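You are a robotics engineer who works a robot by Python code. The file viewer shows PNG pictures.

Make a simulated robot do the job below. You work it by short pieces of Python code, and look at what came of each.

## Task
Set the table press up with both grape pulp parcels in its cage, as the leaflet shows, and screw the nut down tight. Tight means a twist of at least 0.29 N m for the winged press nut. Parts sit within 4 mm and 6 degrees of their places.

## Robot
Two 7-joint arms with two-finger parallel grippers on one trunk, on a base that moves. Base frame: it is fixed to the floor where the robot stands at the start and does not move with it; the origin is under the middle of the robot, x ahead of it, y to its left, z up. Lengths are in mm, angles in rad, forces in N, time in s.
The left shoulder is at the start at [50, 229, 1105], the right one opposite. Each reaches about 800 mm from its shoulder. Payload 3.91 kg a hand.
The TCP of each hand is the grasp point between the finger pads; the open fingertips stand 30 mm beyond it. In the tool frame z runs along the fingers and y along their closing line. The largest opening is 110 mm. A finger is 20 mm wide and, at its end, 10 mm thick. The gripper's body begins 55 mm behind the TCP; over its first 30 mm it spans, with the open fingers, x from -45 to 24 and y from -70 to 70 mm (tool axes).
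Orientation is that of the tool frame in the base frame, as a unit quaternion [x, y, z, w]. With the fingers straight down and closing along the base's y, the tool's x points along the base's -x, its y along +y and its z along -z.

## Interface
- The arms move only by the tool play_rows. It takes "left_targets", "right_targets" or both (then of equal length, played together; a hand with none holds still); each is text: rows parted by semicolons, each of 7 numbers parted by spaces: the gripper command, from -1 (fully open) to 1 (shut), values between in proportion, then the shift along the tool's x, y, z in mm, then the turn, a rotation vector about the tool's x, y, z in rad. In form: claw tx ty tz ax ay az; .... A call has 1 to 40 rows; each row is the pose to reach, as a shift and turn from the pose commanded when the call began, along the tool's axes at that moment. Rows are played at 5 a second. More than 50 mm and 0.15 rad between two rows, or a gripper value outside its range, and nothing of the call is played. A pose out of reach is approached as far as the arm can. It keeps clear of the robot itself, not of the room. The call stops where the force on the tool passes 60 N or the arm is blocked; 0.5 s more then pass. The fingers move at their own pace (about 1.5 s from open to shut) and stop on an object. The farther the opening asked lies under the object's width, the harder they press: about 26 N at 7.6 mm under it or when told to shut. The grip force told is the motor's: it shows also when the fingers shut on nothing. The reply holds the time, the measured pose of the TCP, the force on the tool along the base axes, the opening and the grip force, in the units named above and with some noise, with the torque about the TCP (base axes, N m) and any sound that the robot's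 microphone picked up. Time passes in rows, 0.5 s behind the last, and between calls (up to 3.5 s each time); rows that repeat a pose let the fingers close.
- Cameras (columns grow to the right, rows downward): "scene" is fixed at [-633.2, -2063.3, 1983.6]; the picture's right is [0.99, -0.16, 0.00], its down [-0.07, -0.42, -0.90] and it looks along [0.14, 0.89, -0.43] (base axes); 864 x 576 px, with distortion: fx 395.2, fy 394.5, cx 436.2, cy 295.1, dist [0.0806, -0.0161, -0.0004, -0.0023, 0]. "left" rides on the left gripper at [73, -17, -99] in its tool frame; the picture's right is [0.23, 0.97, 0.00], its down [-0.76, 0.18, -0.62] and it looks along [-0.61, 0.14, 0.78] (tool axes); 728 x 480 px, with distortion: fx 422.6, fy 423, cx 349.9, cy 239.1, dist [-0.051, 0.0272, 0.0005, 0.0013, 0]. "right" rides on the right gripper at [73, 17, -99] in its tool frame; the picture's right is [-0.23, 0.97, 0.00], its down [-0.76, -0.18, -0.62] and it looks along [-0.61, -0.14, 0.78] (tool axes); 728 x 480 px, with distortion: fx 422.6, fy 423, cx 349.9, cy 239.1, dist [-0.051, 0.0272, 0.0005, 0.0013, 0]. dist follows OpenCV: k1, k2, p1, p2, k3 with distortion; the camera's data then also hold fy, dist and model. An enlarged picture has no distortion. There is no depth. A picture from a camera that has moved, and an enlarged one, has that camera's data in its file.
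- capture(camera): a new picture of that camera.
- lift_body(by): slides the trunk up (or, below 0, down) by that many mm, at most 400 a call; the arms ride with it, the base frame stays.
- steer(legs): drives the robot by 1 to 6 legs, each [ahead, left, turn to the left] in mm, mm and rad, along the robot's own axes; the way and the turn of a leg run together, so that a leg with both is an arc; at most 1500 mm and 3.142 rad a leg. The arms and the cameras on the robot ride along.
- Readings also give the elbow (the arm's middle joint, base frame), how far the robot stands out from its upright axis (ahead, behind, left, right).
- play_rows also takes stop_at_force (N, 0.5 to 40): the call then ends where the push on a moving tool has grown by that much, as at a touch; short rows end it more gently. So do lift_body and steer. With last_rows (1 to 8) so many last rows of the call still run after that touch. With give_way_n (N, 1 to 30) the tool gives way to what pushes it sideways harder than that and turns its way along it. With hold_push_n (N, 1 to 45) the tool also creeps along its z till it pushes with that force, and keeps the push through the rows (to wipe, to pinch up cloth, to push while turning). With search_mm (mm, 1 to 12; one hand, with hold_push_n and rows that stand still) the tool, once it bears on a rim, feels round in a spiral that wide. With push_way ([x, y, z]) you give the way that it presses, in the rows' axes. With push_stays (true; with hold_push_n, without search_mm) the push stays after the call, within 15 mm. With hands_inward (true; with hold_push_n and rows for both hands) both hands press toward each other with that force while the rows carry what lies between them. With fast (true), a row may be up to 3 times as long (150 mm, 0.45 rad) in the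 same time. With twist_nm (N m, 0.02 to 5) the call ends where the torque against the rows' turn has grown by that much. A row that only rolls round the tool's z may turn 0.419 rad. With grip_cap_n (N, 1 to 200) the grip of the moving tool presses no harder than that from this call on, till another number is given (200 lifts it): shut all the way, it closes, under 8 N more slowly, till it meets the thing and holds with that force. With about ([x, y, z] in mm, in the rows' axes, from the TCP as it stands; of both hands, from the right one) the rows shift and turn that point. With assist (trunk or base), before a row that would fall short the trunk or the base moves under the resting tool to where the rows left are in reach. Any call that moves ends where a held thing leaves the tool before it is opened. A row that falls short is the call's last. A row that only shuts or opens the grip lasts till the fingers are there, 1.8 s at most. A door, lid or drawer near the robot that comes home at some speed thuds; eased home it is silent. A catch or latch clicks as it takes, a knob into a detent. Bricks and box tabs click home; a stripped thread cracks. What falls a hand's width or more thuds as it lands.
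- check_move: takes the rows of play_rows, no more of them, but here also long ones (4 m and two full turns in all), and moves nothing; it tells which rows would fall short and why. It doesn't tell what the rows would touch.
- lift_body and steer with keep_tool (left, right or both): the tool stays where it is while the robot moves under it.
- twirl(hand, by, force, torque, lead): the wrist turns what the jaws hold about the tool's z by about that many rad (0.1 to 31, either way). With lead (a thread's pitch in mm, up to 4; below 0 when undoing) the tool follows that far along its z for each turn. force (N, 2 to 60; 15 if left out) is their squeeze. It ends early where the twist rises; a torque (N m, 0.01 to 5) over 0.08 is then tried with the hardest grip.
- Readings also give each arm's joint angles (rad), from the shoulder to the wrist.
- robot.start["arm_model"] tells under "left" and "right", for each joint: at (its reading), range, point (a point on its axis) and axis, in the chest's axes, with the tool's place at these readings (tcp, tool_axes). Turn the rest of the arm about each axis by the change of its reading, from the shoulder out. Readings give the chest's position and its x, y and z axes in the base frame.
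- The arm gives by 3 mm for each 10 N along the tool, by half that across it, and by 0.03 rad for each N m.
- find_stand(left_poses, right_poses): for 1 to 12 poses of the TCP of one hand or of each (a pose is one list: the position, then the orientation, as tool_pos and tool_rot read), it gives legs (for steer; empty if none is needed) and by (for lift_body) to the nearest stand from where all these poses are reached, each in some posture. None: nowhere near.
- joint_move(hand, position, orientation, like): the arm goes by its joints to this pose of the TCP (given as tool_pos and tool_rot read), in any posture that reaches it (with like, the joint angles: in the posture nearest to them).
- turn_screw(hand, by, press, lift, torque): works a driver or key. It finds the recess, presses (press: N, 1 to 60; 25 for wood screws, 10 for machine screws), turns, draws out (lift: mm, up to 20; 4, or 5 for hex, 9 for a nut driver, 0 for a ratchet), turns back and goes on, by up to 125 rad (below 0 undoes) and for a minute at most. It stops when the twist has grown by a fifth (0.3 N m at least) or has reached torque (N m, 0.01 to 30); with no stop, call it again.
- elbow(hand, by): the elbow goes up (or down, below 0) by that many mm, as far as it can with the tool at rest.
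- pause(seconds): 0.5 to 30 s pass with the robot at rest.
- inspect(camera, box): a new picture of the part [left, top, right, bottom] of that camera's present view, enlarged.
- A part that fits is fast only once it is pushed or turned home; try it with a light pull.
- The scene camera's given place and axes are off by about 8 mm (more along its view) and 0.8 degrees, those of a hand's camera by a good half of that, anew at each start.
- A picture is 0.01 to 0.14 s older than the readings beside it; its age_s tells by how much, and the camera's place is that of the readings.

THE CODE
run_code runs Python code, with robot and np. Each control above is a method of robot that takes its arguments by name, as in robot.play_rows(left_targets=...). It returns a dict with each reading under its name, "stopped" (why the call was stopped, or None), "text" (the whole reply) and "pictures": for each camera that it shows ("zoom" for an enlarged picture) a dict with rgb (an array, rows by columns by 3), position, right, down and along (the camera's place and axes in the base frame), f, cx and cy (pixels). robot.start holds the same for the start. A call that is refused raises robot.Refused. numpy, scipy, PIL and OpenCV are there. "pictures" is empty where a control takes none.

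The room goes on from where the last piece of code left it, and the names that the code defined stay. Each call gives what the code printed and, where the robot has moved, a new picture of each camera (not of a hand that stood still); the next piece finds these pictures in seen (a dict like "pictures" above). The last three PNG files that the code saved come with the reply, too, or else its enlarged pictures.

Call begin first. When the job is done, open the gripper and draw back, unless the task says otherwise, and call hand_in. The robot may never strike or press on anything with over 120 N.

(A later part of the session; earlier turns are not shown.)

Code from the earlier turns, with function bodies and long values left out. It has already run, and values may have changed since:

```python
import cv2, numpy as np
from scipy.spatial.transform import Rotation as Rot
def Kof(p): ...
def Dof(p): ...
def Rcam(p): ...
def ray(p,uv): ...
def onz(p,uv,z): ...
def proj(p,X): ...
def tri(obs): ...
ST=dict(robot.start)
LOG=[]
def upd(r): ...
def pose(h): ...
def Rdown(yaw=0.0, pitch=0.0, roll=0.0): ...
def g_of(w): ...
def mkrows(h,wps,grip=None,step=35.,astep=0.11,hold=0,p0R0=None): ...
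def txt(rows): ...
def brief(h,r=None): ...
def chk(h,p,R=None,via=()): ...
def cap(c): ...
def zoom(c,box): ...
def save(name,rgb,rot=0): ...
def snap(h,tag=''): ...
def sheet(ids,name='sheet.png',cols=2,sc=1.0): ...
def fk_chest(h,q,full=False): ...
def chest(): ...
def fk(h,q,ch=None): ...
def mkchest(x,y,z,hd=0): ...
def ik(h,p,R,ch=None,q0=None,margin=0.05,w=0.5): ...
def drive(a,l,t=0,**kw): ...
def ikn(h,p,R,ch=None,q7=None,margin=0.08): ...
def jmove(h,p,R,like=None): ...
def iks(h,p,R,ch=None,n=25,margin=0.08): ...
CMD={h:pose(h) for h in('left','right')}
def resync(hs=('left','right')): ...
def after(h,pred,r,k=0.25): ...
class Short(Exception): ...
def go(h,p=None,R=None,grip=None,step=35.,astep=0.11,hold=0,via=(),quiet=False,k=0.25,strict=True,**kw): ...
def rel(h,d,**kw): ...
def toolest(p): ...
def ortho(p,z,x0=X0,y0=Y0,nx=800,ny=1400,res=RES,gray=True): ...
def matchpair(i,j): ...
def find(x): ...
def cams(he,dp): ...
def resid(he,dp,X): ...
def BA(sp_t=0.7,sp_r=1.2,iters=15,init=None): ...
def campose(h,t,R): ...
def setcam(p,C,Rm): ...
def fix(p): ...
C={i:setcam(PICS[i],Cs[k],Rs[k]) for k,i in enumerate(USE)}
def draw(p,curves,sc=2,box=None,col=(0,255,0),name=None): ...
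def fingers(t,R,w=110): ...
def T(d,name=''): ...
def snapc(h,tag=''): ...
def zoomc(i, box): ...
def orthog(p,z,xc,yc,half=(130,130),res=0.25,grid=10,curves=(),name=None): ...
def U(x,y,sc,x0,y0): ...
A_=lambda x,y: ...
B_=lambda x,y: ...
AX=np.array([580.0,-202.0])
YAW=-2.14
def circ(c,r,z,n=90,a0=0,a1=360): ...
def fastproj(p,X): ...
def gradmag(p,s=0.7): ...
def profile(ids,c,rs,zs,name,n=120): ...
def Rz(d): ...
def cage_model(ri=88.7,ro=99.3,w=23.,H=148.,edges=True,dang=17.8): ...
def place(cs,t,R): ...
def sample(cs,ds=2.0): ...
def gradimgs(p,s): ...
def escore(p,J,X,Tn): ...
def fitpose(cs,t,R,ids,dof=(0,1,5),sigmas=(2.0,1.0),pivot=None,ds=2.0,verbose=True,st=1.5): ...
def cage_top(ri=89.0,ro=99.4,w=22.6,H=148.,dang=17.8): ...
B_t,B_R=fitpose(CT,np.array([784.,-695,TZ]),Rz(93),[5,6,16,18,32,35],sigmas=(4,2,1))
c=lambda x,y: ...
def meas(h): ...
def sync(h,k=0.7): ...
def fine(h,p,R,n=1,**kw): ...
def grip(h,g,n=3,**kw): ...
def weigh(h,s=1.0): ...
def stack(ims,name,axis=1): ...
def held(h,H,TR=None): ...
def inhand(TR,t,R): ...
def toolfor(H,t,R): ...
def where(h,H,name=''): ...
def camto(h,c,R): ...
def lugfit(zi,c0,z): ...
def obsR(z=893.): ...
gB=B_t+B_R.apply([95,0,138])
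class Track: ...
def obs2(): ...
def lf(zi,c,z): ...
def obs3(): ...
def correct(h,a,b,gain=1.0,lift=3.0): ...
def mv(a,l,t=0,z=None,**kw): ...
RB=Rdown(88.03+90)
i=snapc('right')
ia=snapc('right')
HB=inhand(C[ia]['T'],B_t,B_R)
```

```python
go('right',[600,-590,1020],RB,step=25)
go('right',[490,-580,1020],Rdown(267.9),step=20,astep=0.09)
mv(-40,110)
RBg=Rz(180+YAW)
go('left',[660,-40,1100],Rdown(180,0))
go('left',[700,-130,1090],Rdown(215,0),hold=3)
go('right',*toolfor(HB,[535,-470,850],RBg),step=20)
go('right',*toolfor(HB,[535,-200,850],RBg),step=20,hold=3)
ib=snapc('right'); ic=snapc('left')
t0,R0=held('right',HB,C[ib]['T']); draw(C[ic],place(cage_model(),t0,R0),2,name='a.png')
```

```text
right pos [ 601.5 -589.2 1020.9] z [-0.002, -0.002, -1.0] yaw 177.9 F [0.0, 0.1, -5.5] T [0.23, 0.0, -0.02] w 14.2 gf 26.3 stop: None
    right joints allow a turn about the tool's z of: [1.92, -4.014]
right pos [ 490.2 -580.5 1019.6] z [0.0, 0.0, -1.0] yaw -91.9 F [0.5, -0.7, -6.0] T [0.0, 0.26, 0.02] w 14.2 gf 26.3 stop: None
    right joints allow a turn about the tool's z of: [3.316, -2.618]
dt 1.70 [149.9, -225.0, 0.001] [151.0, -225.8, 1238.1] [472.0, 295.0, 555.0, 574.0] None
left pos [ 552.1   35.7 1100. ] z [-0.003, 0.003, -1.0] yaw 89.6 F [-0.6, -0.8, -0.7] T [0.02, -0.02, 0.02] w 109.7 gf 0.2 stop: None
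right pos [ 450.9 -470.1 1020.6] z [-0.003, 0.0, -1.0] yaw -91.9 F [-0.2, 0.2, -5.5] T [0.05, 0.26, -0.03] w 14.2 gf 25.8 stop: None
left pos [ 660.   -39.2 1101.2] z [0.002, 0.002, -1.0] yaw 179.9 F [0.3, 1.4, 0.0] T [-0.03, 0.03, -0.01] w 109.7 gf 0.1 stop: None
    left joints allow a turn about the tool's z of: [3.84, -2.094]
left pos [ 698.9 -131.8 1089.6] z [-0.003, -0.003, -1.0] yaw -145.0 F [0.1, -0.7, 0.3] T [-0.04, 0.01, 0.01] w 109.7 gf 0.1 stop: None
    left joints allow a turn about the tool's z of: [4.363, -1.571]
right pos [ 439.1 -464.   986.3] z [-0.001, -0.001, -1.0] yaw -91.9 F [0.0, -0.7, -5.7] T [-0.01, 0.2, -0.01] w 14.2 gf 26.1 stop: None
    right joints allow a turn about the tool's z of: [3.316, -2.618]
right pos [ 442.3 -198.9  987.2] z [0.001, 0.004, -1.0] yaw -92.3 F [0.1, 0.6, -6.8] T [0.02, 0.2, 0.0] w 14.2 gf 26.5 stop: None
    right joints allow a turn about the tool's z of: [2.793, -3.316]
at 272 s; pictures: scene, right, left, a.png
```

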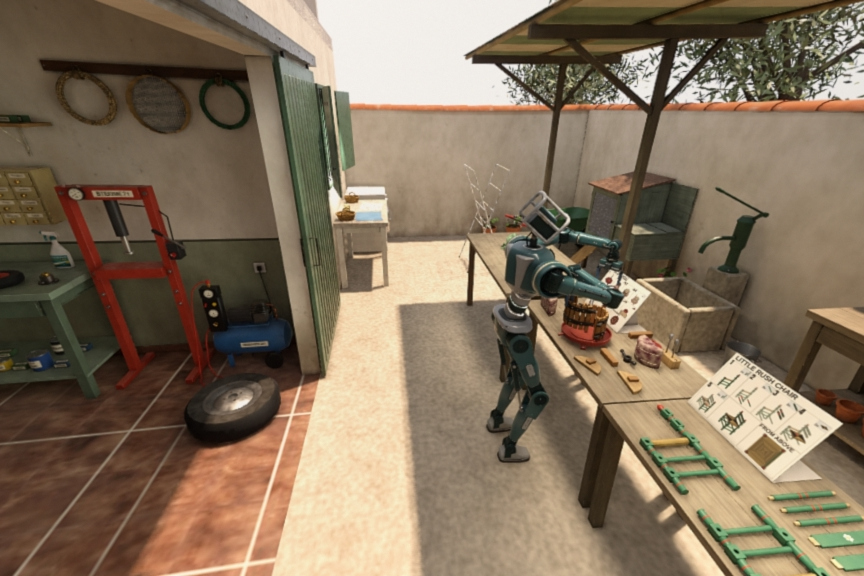

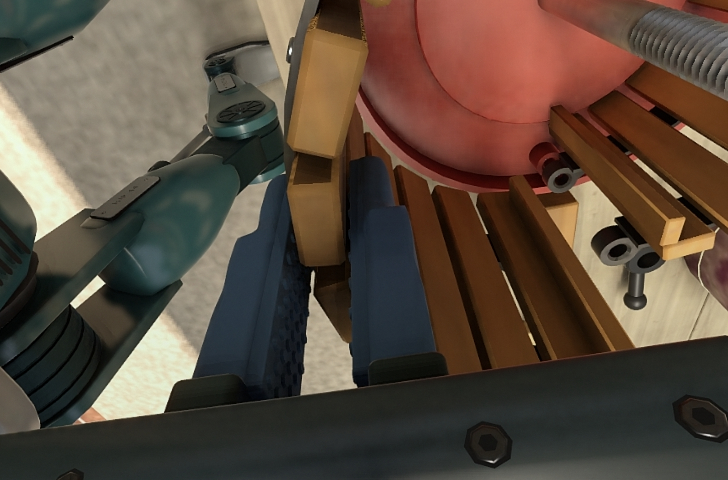

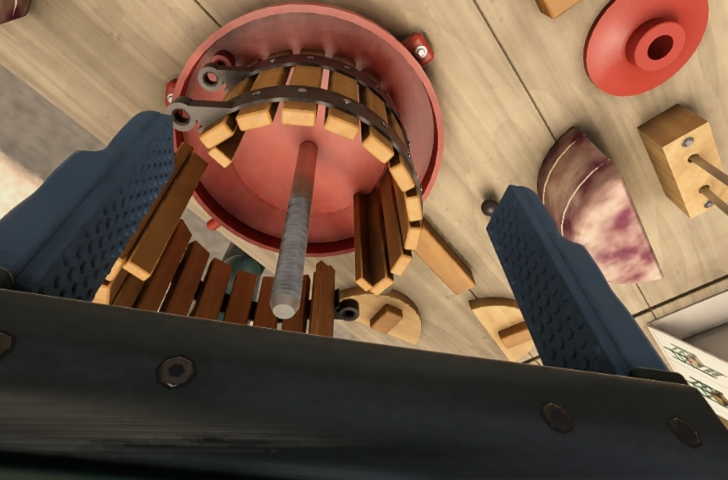

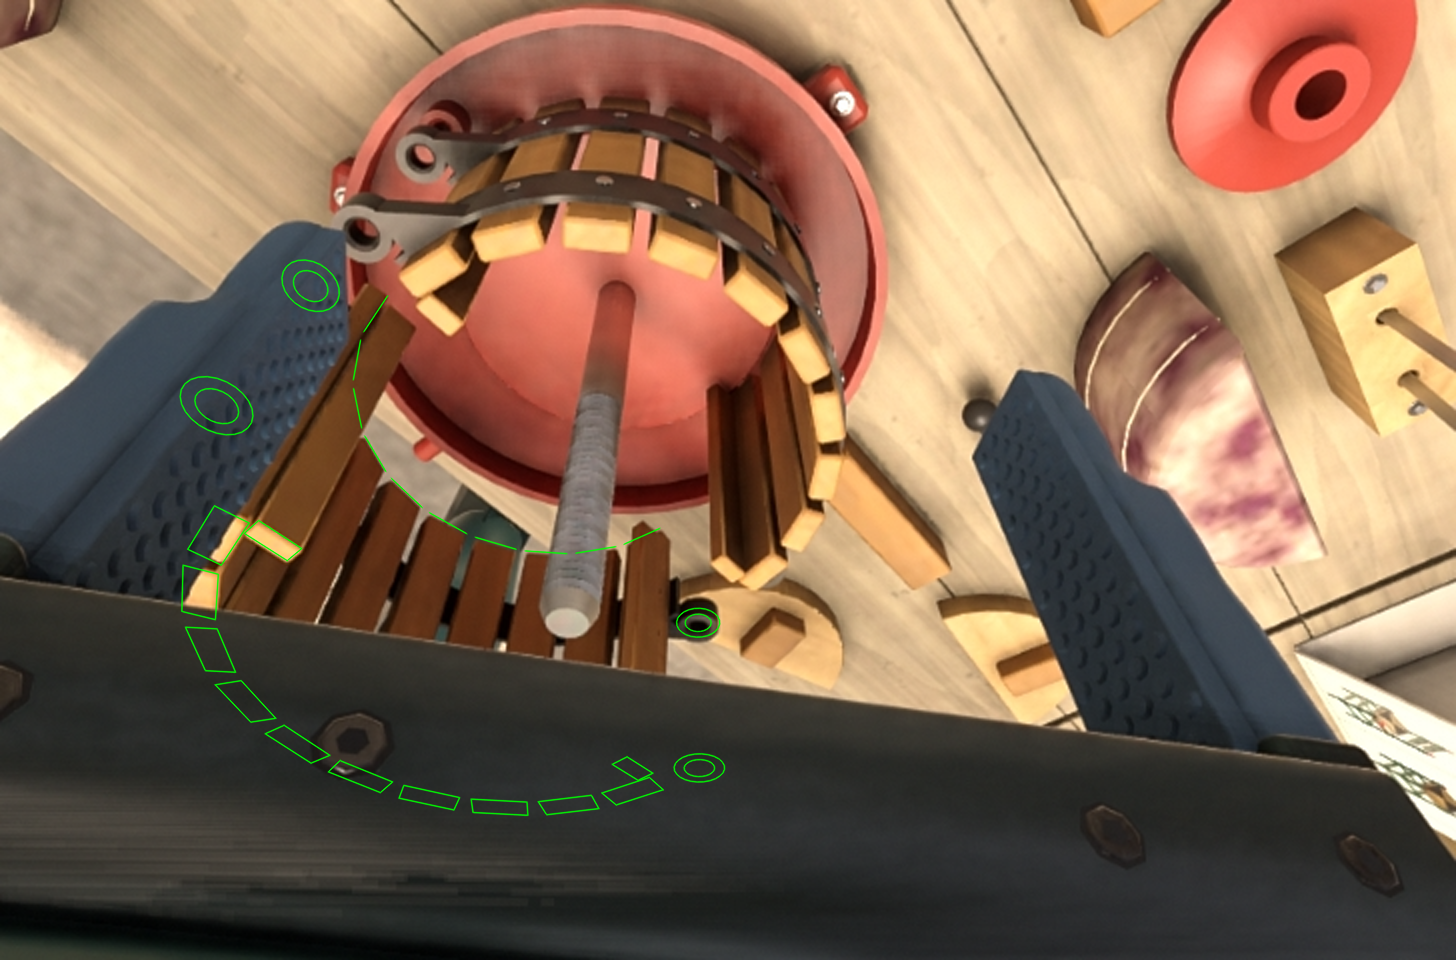

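```python
ex=Rz(YAW).apply([1,0,0]); ey=Rz(YAW).apply([0,1,0])
def cageB(off,z,dy=0): return np.r_[AX,z]-off*ex+dy*ey
go('right',*toolfor(HB,cageB(29,830),RBg),step=10)
fine('right',*toolfor(HB,cageB(28,797),RBg),step=6,stop_at_force=3)
Rl2=Rdown(185,3)
go('left',camto('left',[690,-190,1215],Rl2),Rl2,hold=3)
ib=snapc('right'); ic=snapc('left')
t0,R0=held('right',HB,C[ib]['T']); print(t0,R0.as_euler('xyz',degrees=True))
draw(C[ic],place(cage_model(),t0,R0),2,name='a.png')
```

```text
right pos [ 456.6 -197.1  966.5] z [0.001, 0.004, -1.0] yaw -92.1 F [0.3, -0.3, -5.3] T [0.01, 0.22, 0.0] w 14.2 gf 26.0 stop: None
    right joints allow a turn about the tool's z of: [2.967, -3.142]
right at [ 456.1 -197.3  935.4] err [-1.3  0.5  0.3] rot err deg [-0.01 -0.07 -0.12] F [0.2, -0.1, -5.8] w 14.2 None
left pos [ 615.7 -212.1 1123.2] z [-0.054, -0.003, -0.999] yaw -174.6 F [-0.2, 0.2, -0.6] T [0.0, -0.01, -0.01] w 109.7 gf 0.1 stop: None
    left joints allow a turn about the tool's z of: [4.189, -1.745]
[ 550.79 -200.79  797.67] [  0.01   0.08 177.75]
at 276 s; pictures: scene, right, left, a.png
```

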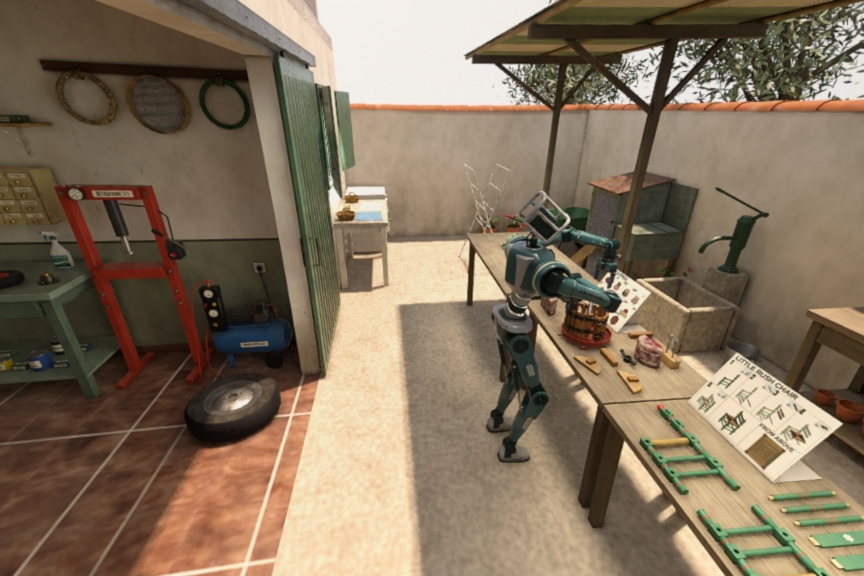

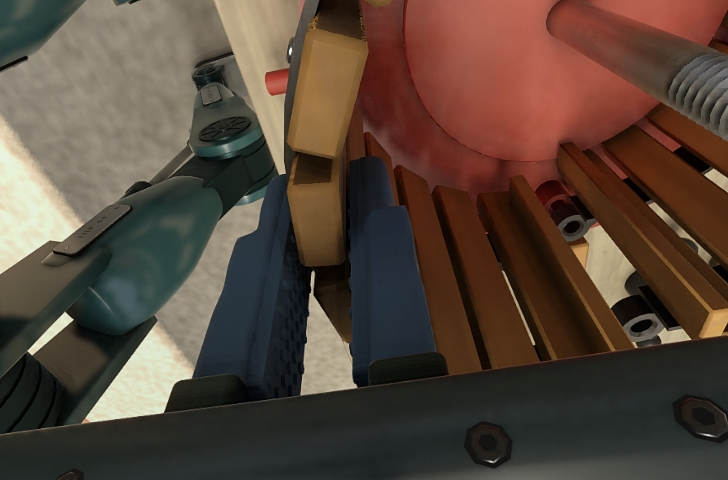

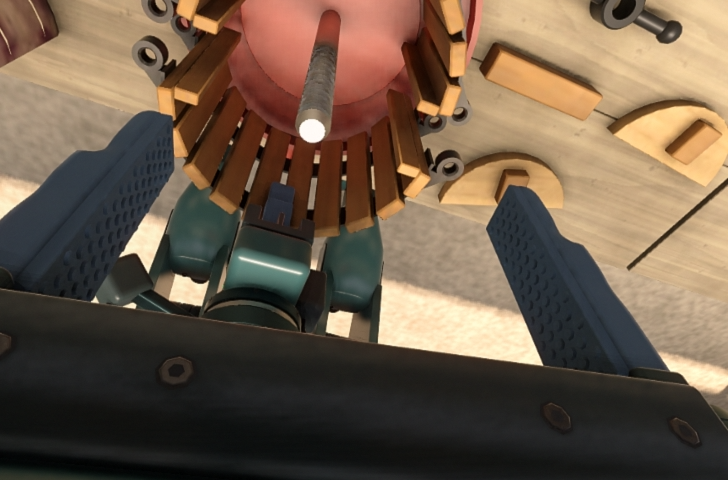

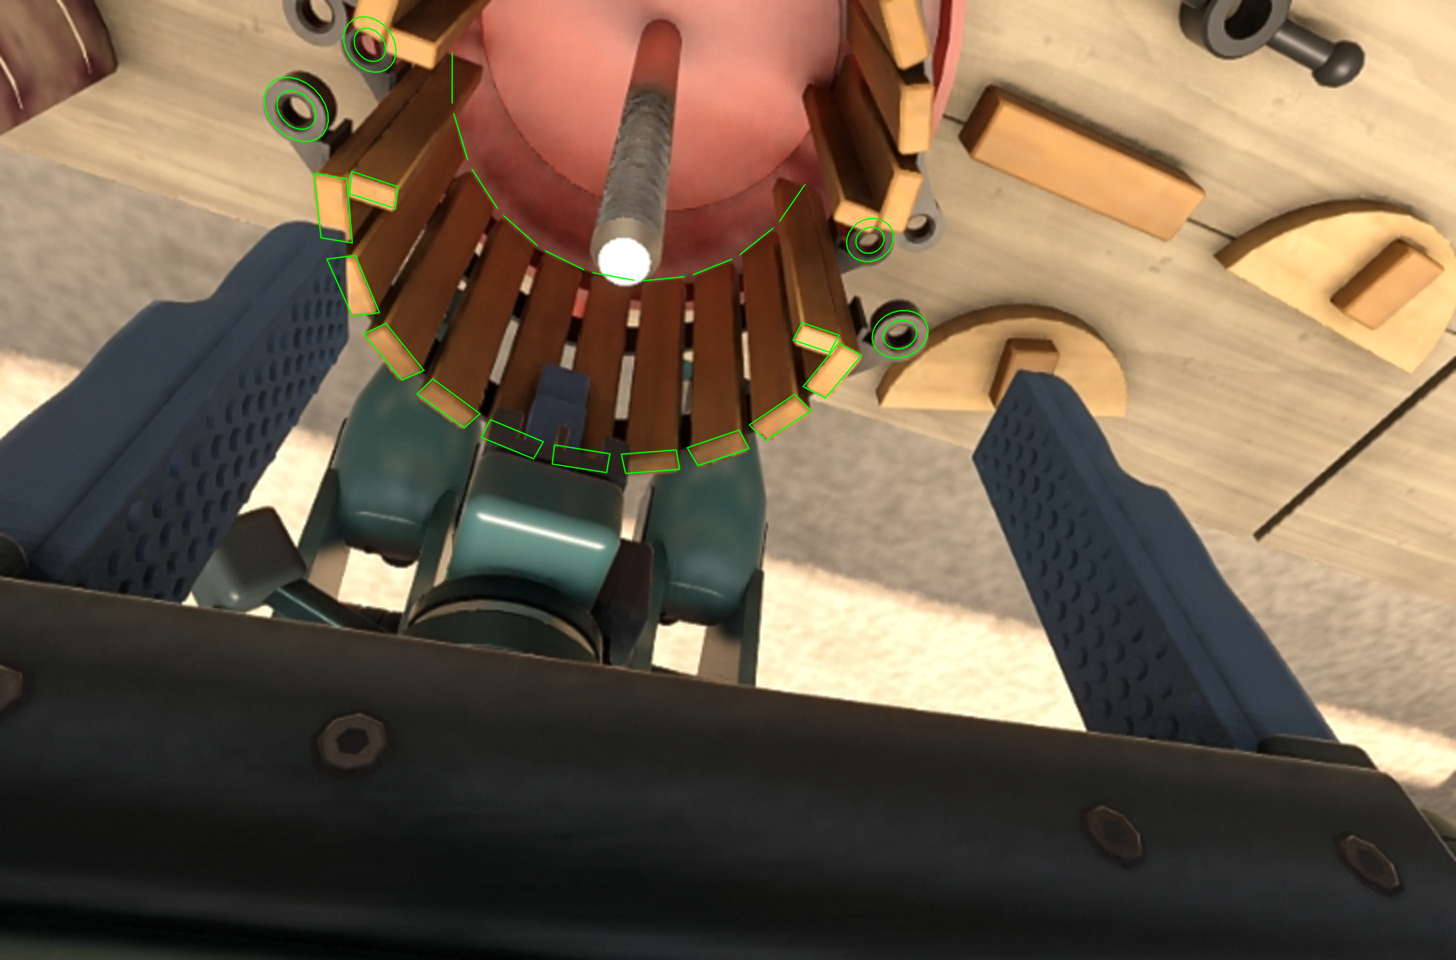

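```python
Rl2=Rdown(172,0)
go('left',camto('left',[705,-200,1200],Rl2),Rl2,hold=3)
fine('right',*toolfor(HB,cageB(27.5,778),RBg),step=4,stop_at_force=3)
r=go('right',*toolfor(HB,cageB(27.5,767),RBg),step=1.0,stop_at_force=3); where('right',HB); weigh('right')
for i in range(5):
    if ST['right_mean force'][2]>-2.0: break
    rel('right',[0,0,-0.7],hold=2,quiet=True,k=0); F=weigh('right',0.6)
ib=snapc('right'); ic=snapc('left')
t0,R0=held('right',HB,C[ib]['T']); print(t0,R0.as_euler('xyz',degrees=True))
draw(C[ic],place(cage_model(),t0,R0),3,(100,0,560,260),name='a.png')
```

```text
left pos [ 633.5 -203.6 1106.5] z [0.002, -0.004, -1.0] yaw 171.7 F [0.2, -0.4, -0.6] T [0.01, -0.03, 0.01] w 109.7 gf 0.0 stop: None
    left joints allow a turn about the tool's z of: [4.014, -1.92]
right at [ 458.3 -197.3  916.7] err [0.5 0.5 0.6] rot err deg [ 0.05 -0.05 -0.08] F [-0.2, -0.4, -5.9] w 14.2 None
right pos [ 456.3 -198.   909.9] z [0.001, 0.001, -1.0] yaw -92.3 F [-0.1, 0.0, -6.0] T [-0.01, 0.28, -0.03] w 14.2 gf 25.9 stop: stopped in row 11 (right hand): the force on the tool changed by as much as was asked; the commanded pose now lies on the row's line, as far along as the tool got
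    right joints allow a turn about the tool's z of: [3.142, -3.316] | stopped in row 11 (right hand): the force on the tool changed by as much as was asked; the commanded pose now lies on the row's line, as far along as the tool got
 part at [ 552.1 -201.   771.8] rpy [ -0.02   0.1  177.78]
right mean F [-0.02, 0.25, -5.8] T [0.01, 0.2, -0.02]
right mean F [-0.05, 0.57, -3.16] T [0.0, 0.24, 0.02]
right mean F [0.03, -0.24, -0.28] T [0.03, 0.21, 0.01]
[ 551.52 -202.2   771.82] [ -0.05   0.07 177.7 ]
at 286 s; pictures: scene, right, left, a.png
```

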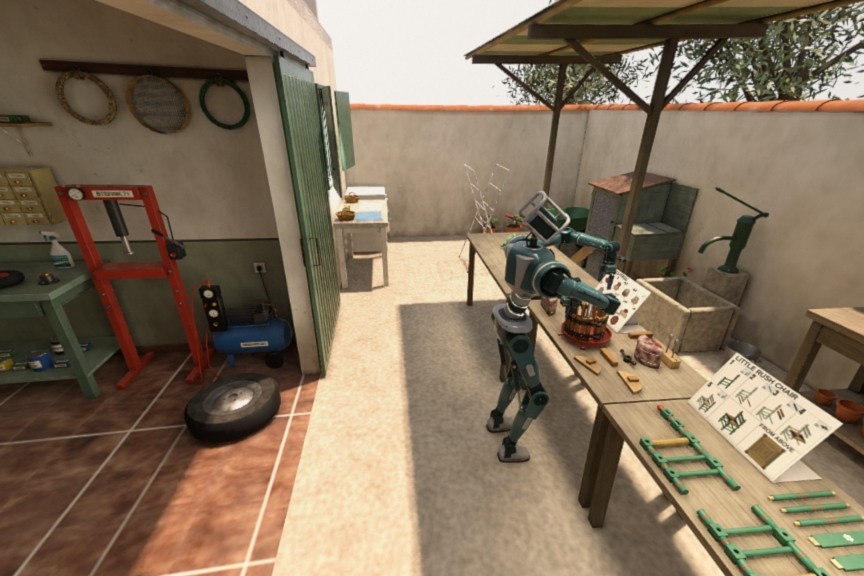

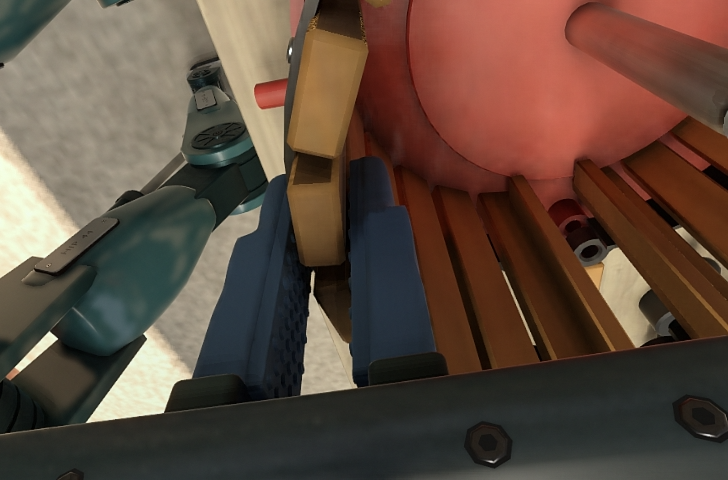

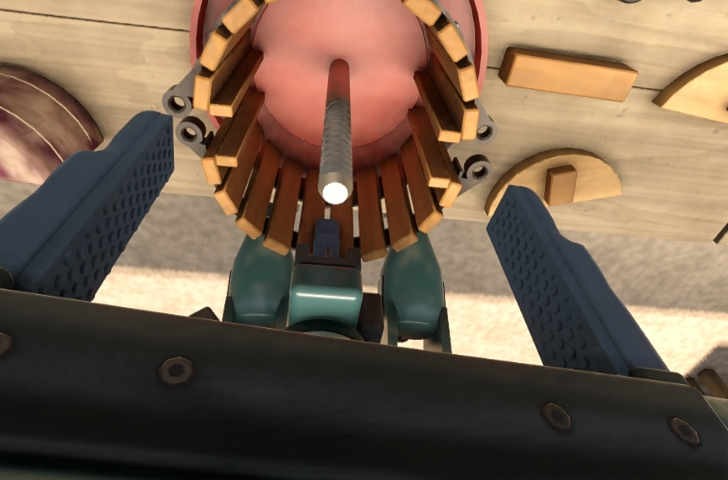

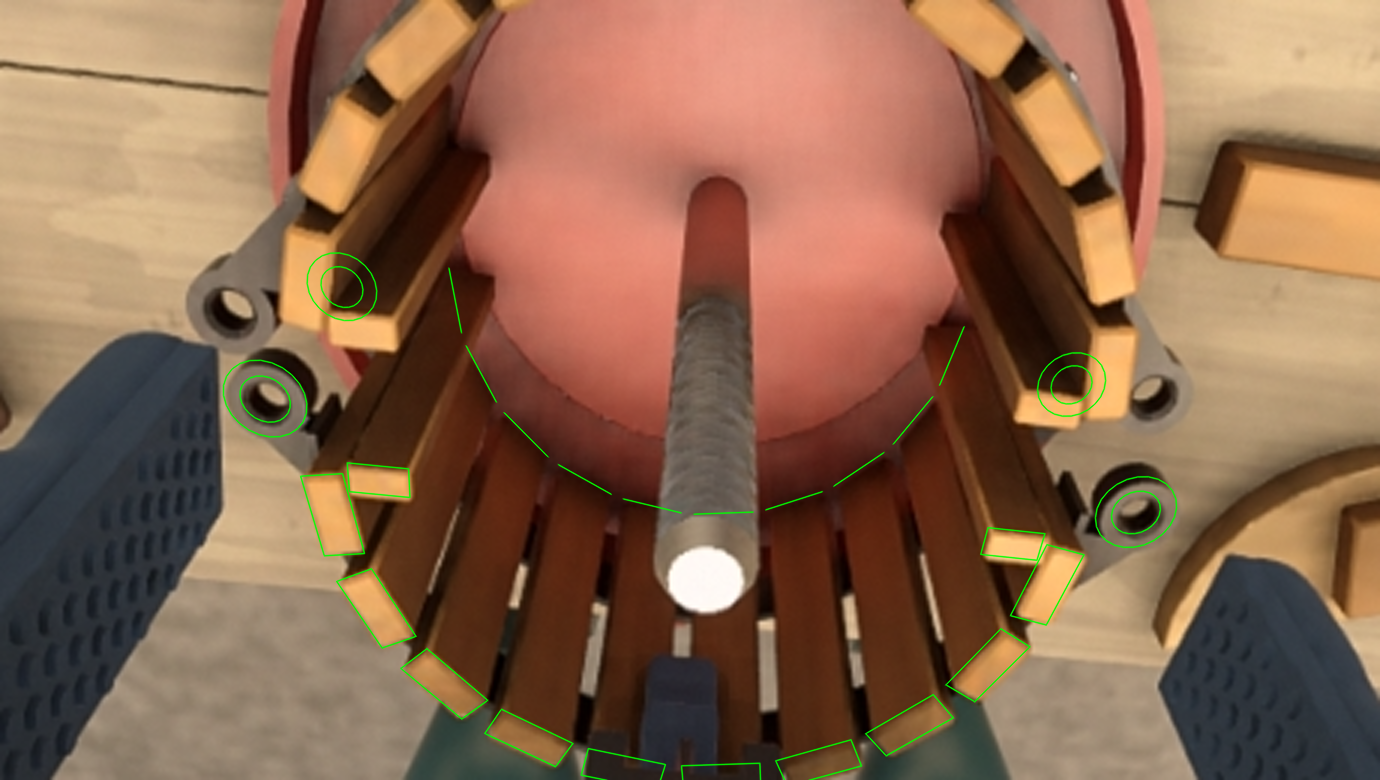

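```python
def rotabout(h,c,rv,d=(0,0,0),**kw):
    p,R=CMD[h]; dR=Rot.from_rotvec(np.radians(rv)); return go(h,np.array(c)+dR.apply(p-np.array(c))+np.array(d,float),dR*R,**kw)
for i in range(4):
    rotabout('right',[457,-198,771],0.35*ey,hold=2,quiet=True,k=0); weigh('right',0.6)
    Tq=np.mean([upd(robot.pause(seconds=0.5))['right_torque'] for _ in range(3)],0); print(Tq)
    if Tq[1]<0.09: break
ib=snapc('right')
zl=zoomc(ic,[140,70,260,180]); zr=zoomc(ic,[410,100,530,210])
t0,R0=held('right',HB,C[ib]['T']); print(t0,R0.as_euler('xyz',degrees=True))
stack([C[zl]['rgb'],C[zr]['rgb']],'a.png')
```

```text
right mean F [-0.83, 0.4, -0.08] T [-0.25, 0.09, -0.05]
[ 0.08  0.02 -0.  ]
[ 552.63 -202.59  771.01] [  0.03  -0.04 177.79]
at 289 s; pictures: scene, a.png
```

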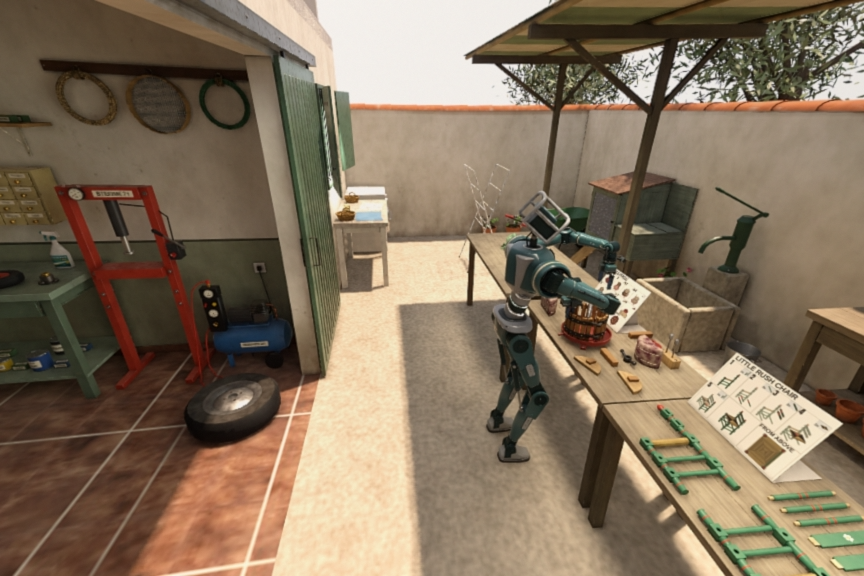

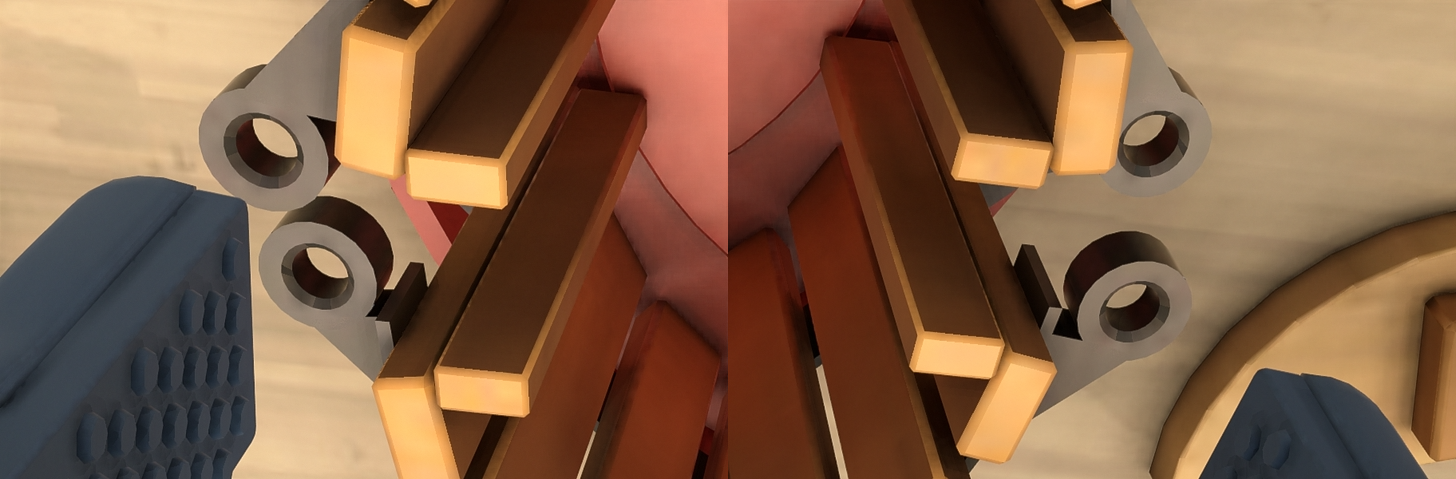

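```python
CE=[c for c in cage_model(88.9,99.3,22.8,edges=False) if c[0,2]>140]
def pair(tB,RB_,tA=None,RA0=None):
    zl=zoomc(ic,[140,50,290,190]); zr=zoomc(ic,[380,70,530,210])
    tA,RA1=fitpose(CE,np.r_[AX,771] if tA is None else tA,Rz(YAW) if RA0 is None else RA0,[zl,zr],sigmas=(8,4,2),st=0.4,ds=1)
    tB,RB1=fitpose(CE,np.r_[tB[:2],771],Rz(RB_.as_euler('xyz',degrees=True)[2]),[zl,zr],sigmas=(8,4,2),st=0.4,ds=1)
    d=tB-tA; print('B-A along %.1f across %.1f yaw %.2f'%(d@ex,d@ey,np.degrees((RB1*(RA1*Rz(180)).inv()).as_rotvec()[2])))
    cs=place(CE,tA,RA1)+place(CE,tB,RB1)
    stack([draw(C[zl],cs,1),draw(C[zr],cs,1)],'a.png'); return tA,RA1,tB,RB1
tA,RA1,tB,RB1=pair(t0,R0)
```

```text
fit t [ 578.9 -202.6  771. ] rpy [ 0.   0.  -2.6] score 0.140
fit t [ 551.3 -203.4  771. ] rpy [  0.     0.   177.67] score 0.098
B-A along -27.6 across -1.9 yaw 0.27
at 289 s; pictures: a.png
```

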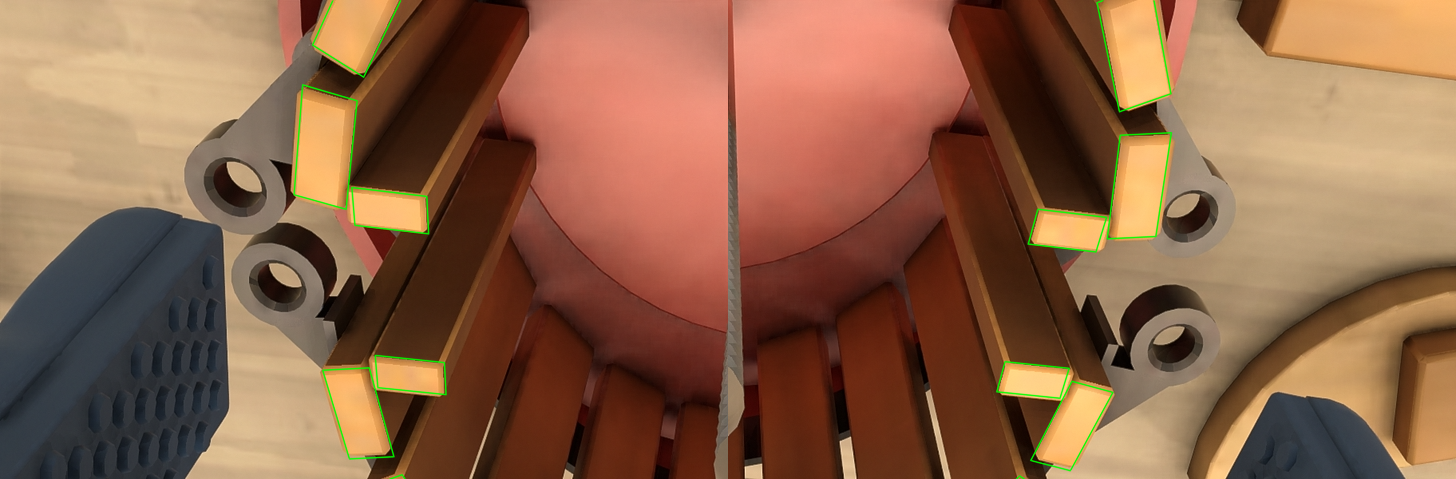

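```python
rel('right',[0,0,1.8],hold=2,k=0,quiet=True); weigh('right',0.6)
rel('right',1.9*ey,hold=2,k=0,quiet=True); weigh('right',0.6)
r=rel('right',14*ex,step=1.5,k=0,stop_at_force=2.5); weigh('right',0.6)
tA,RA1,tB,RB1=pair(tB+14*ex+1.9*ey,RB1,tA,RA1)
```

```text
right mean F [0.31, -0.2, -5.34] T [0.04, 0.18, -0.04]
right mean F [0.11, 0.22, -5.75] T [-0.01, 0.19, -0.01]
right pos [ 458.9 -196.8  909.6] z [-0.006, 0.0, -1.0] yaw -92.1 F [0.2, 0.3, -4.3] T [0.1, 0.17, 0.0] w 14.2 gf 26.2 stop: stopped in row 2 (right hand): the force on the tool changed by as much as was asked; the commanded pose now lies on the row's line, as far along as the tool got
    right joints allow a turn about the tool's z of: [3.142, -3.316] | stopped in row 2 (right hand): the force on the tool changed by as much as was asked; the commanded pose now lies on the row's line, as far along as the tool got
right mean F [-0.03, -0.12, -5.95] T [-0.01, 0.19, 0.02]
fit t [ 578.5 -202.6  771. ] rpy [ 0.    0.   -2.54] score 0.138
fit t [ 555.4 -200.9  771. ] rpy [  0.     0.   179.99] score 0.075
B-A along -23.2 across 0.9 yaw 2.53
at 293 s; pictures: scene, a.png
```

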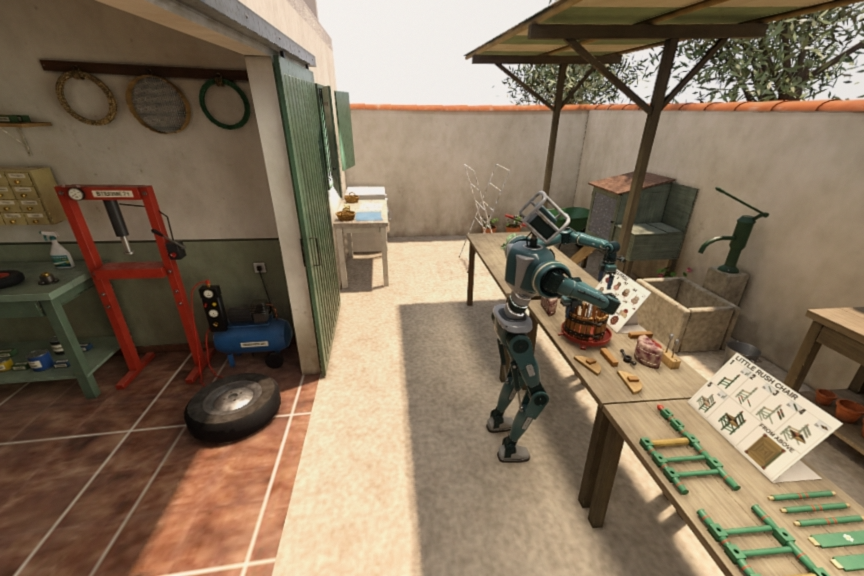

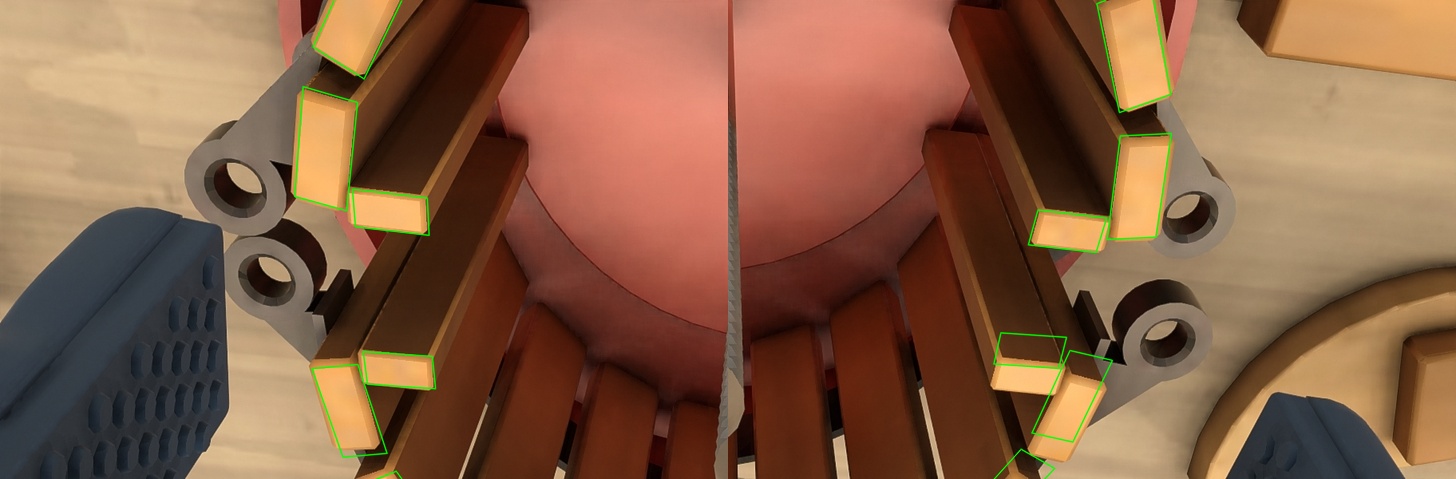

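```python
CMD['right']=(CMD['right'][0],LOG[-1][1][1])
r=rel('right',12*ex+[0,0,0.6],step=1.5,k=0,stop_at_force=4); weigh('right',0.6)
t0,R0=where('right',HB)
tA,RA1,tB,RB1=pair(t0-[1.2,0.8,0],R0,tA,RA1)
```

```text
right pos [ 470.4 -197.4  910.1] z [-0.006, 0.0, -1.0] yaw -92.1 F [0.4, -0.8, -6.8] T [-0.01, 0.22, -0.02] w 14.2 gf 25.8 stop: None
    right joints allow a turn about the tool's z of: [3.142, -3.142]
right mean F [0.25, -0.01, -5.67] T [-0.02, 0.24, -0.03]
 part at [ 563.9 -200.4  770.8] rpy [  0.08  -0.38 177.82]
fit t [ 578.5 -202.6  771. ] rpy [ 0.    0.   -2.54] score 0.141
fit t [ 563.  -200.6  771. ] rpy [  0.    0.  177.7] score 0.123
B-A along -15.6 across 1.4 yaw 0.24
at 296 s; pictures: scene, right, a.png
```

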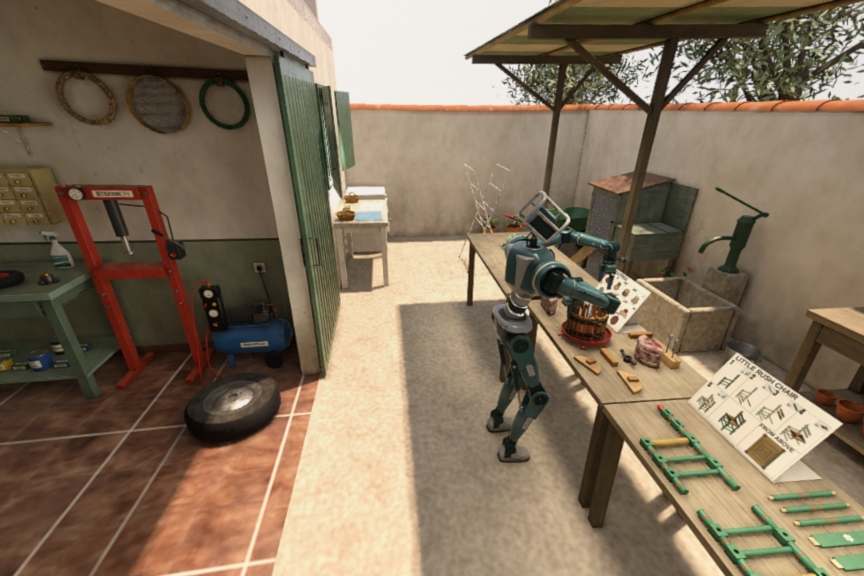

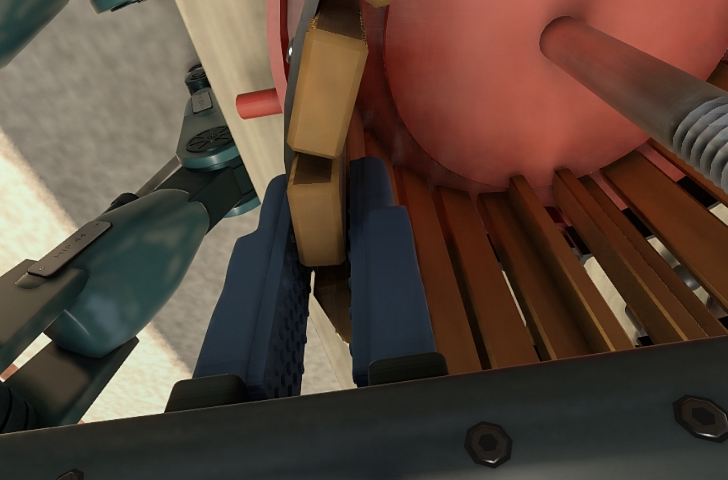

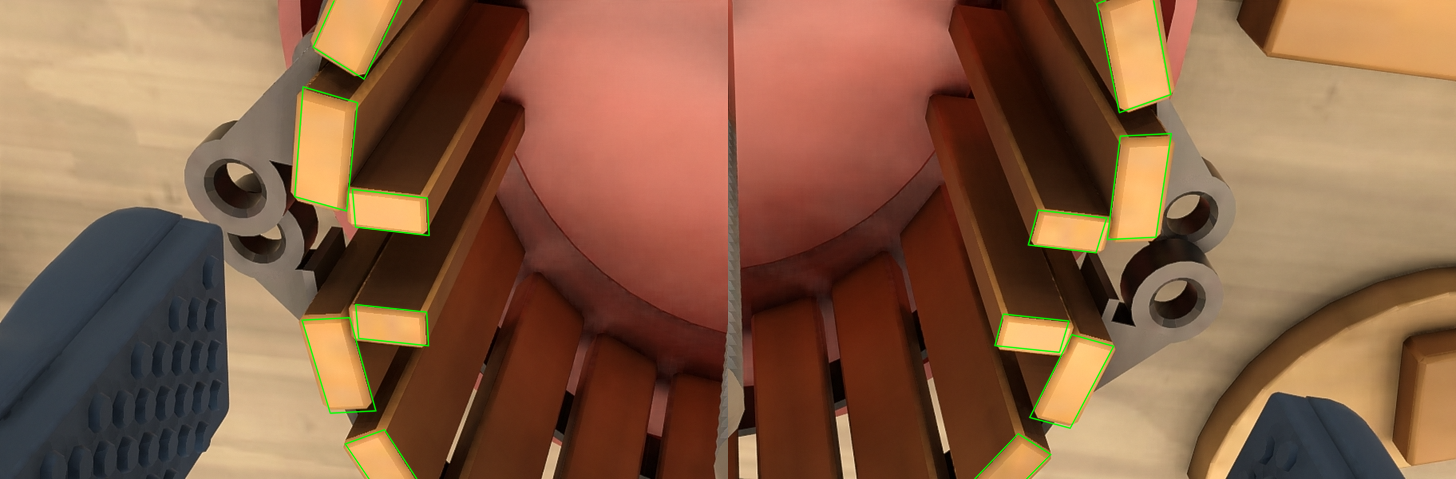

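```python
r=rel('right',12*ex-1.0*ey,step=1.5,k=0,stop_at_force=4); weigh('right',0.6)
t0,R0=where('right',HB)
tA,RA1,tB,RB1=pair(t0-[1.0,0.5,0],R0,tA,RA1)
```

```text
right pos [ 480.1 -198.   909.3] z [-0.004, 0.001, -1.0] yaw -92.1 F [0.5, -0.5, -3.8] T [-0.19, 0.19, -0.03] w 14.2 gf 26.1 stop: None
    right joints allow a turn about the tool's z of: [3.142, -3.142]
right mean F [-0.2, -0.05, -5.37] T [0.0, 0.14, 0.0]
 part at [ 574.9 -201.5  771. ] rpy [  0.11  -0.31 177.79]
fit t [ 578.5 -202.7  771. ] rpy [ 0.    0.   -2.54] score 0.143
fit t [ 574.3 -203.1  771. ] rpy [  0.     0.   177.68] score 0.144
B-A along -4.2 across -0.6 yaw 0.22
at 298 s; pictures: scene, right, a.png
```

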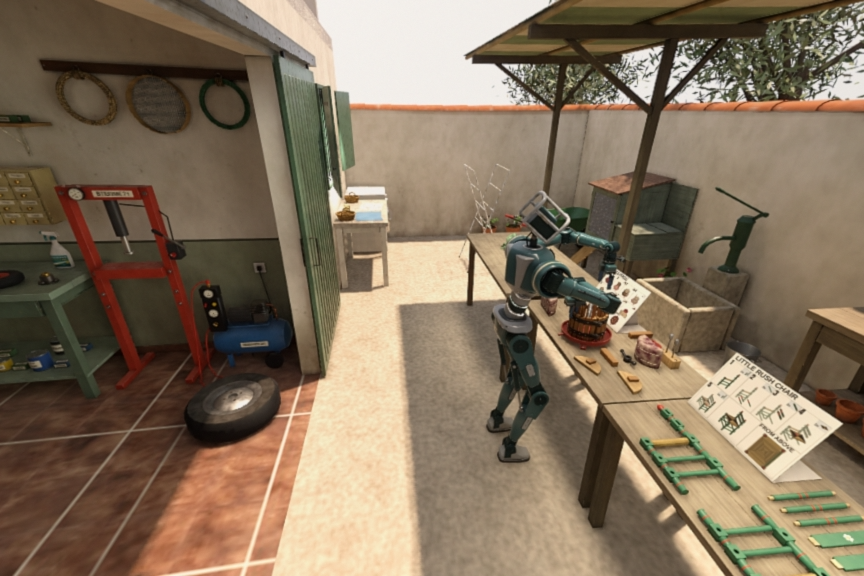

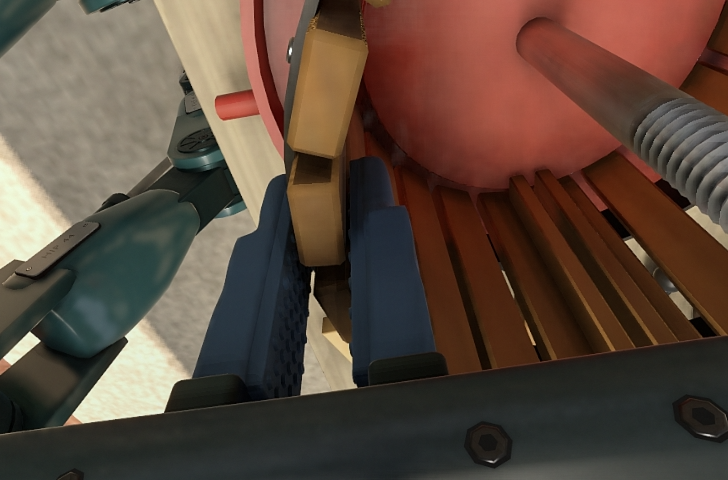

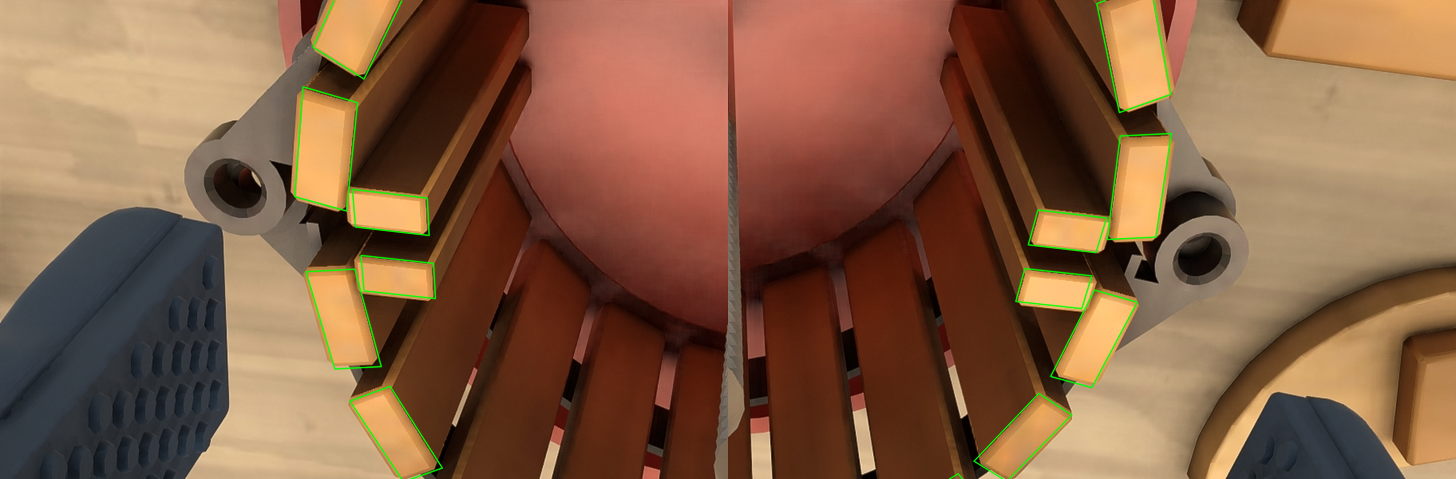

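```python
r=rotabout('right',np.r_[AX,900],[0,0,-0.15],d=3.4*ex+0.5*ey,step=1.0,k=0,stop_at_force=4,hold=2); weigh('right',0.6)
for i in range(5):
    rel('right',[0,0,-0.7],hold=2,quiet=True,k=0); F=weigh('right',0.6)
    if F[2]>-1.5: break
t0,R0=where('right',HB)
tA,RA1,tB,RB1=pair(t0-[1.0,1,0],R0,tA,RA1)
```

```text
right pos [ 484.7 -197.9  910.7] z [-0.006, 0.0, -1.0] yaw -92.1 F [-0.8, 0.9, -6.1] T [0.06, 0.21, 0.01] w 14.2 gf 25.8 stop: None
    right joints allow a turn about the tool's z of: [3.142, -3.142]
right mean F [0.71, 0.24, -6.02] T [0.03, 0.26, 0.0]
right mean F [-0.67, -0.07, -4.75] T [-0.11, 0.14, -0.03]
right mean F [-0.17, 0.08, -4.15] T [0.0, 0.13, 0.0]
right mean F [-0.13, 0.36, -3.16] T [0.02, -0.03, 0.03]
right mean F [-0.17, 0.25, 0.23] T [-0.04, 0.08, -0.06]
 part at [ 579.9 -201.3  770.1] rpy [  0.04  -0.   177.69]
fit t [ 578.8 -202.6  771. ] rpy [ 0.    0.   -2.56] score 0.142
fit t [ 579.1 -202.1  771. ] rpy [  0.     0.   177.73] score 0.157
B-A along 0.2 across 0.5 yaw 0.29
at 306 s; pictures: scene, right, a.png
```

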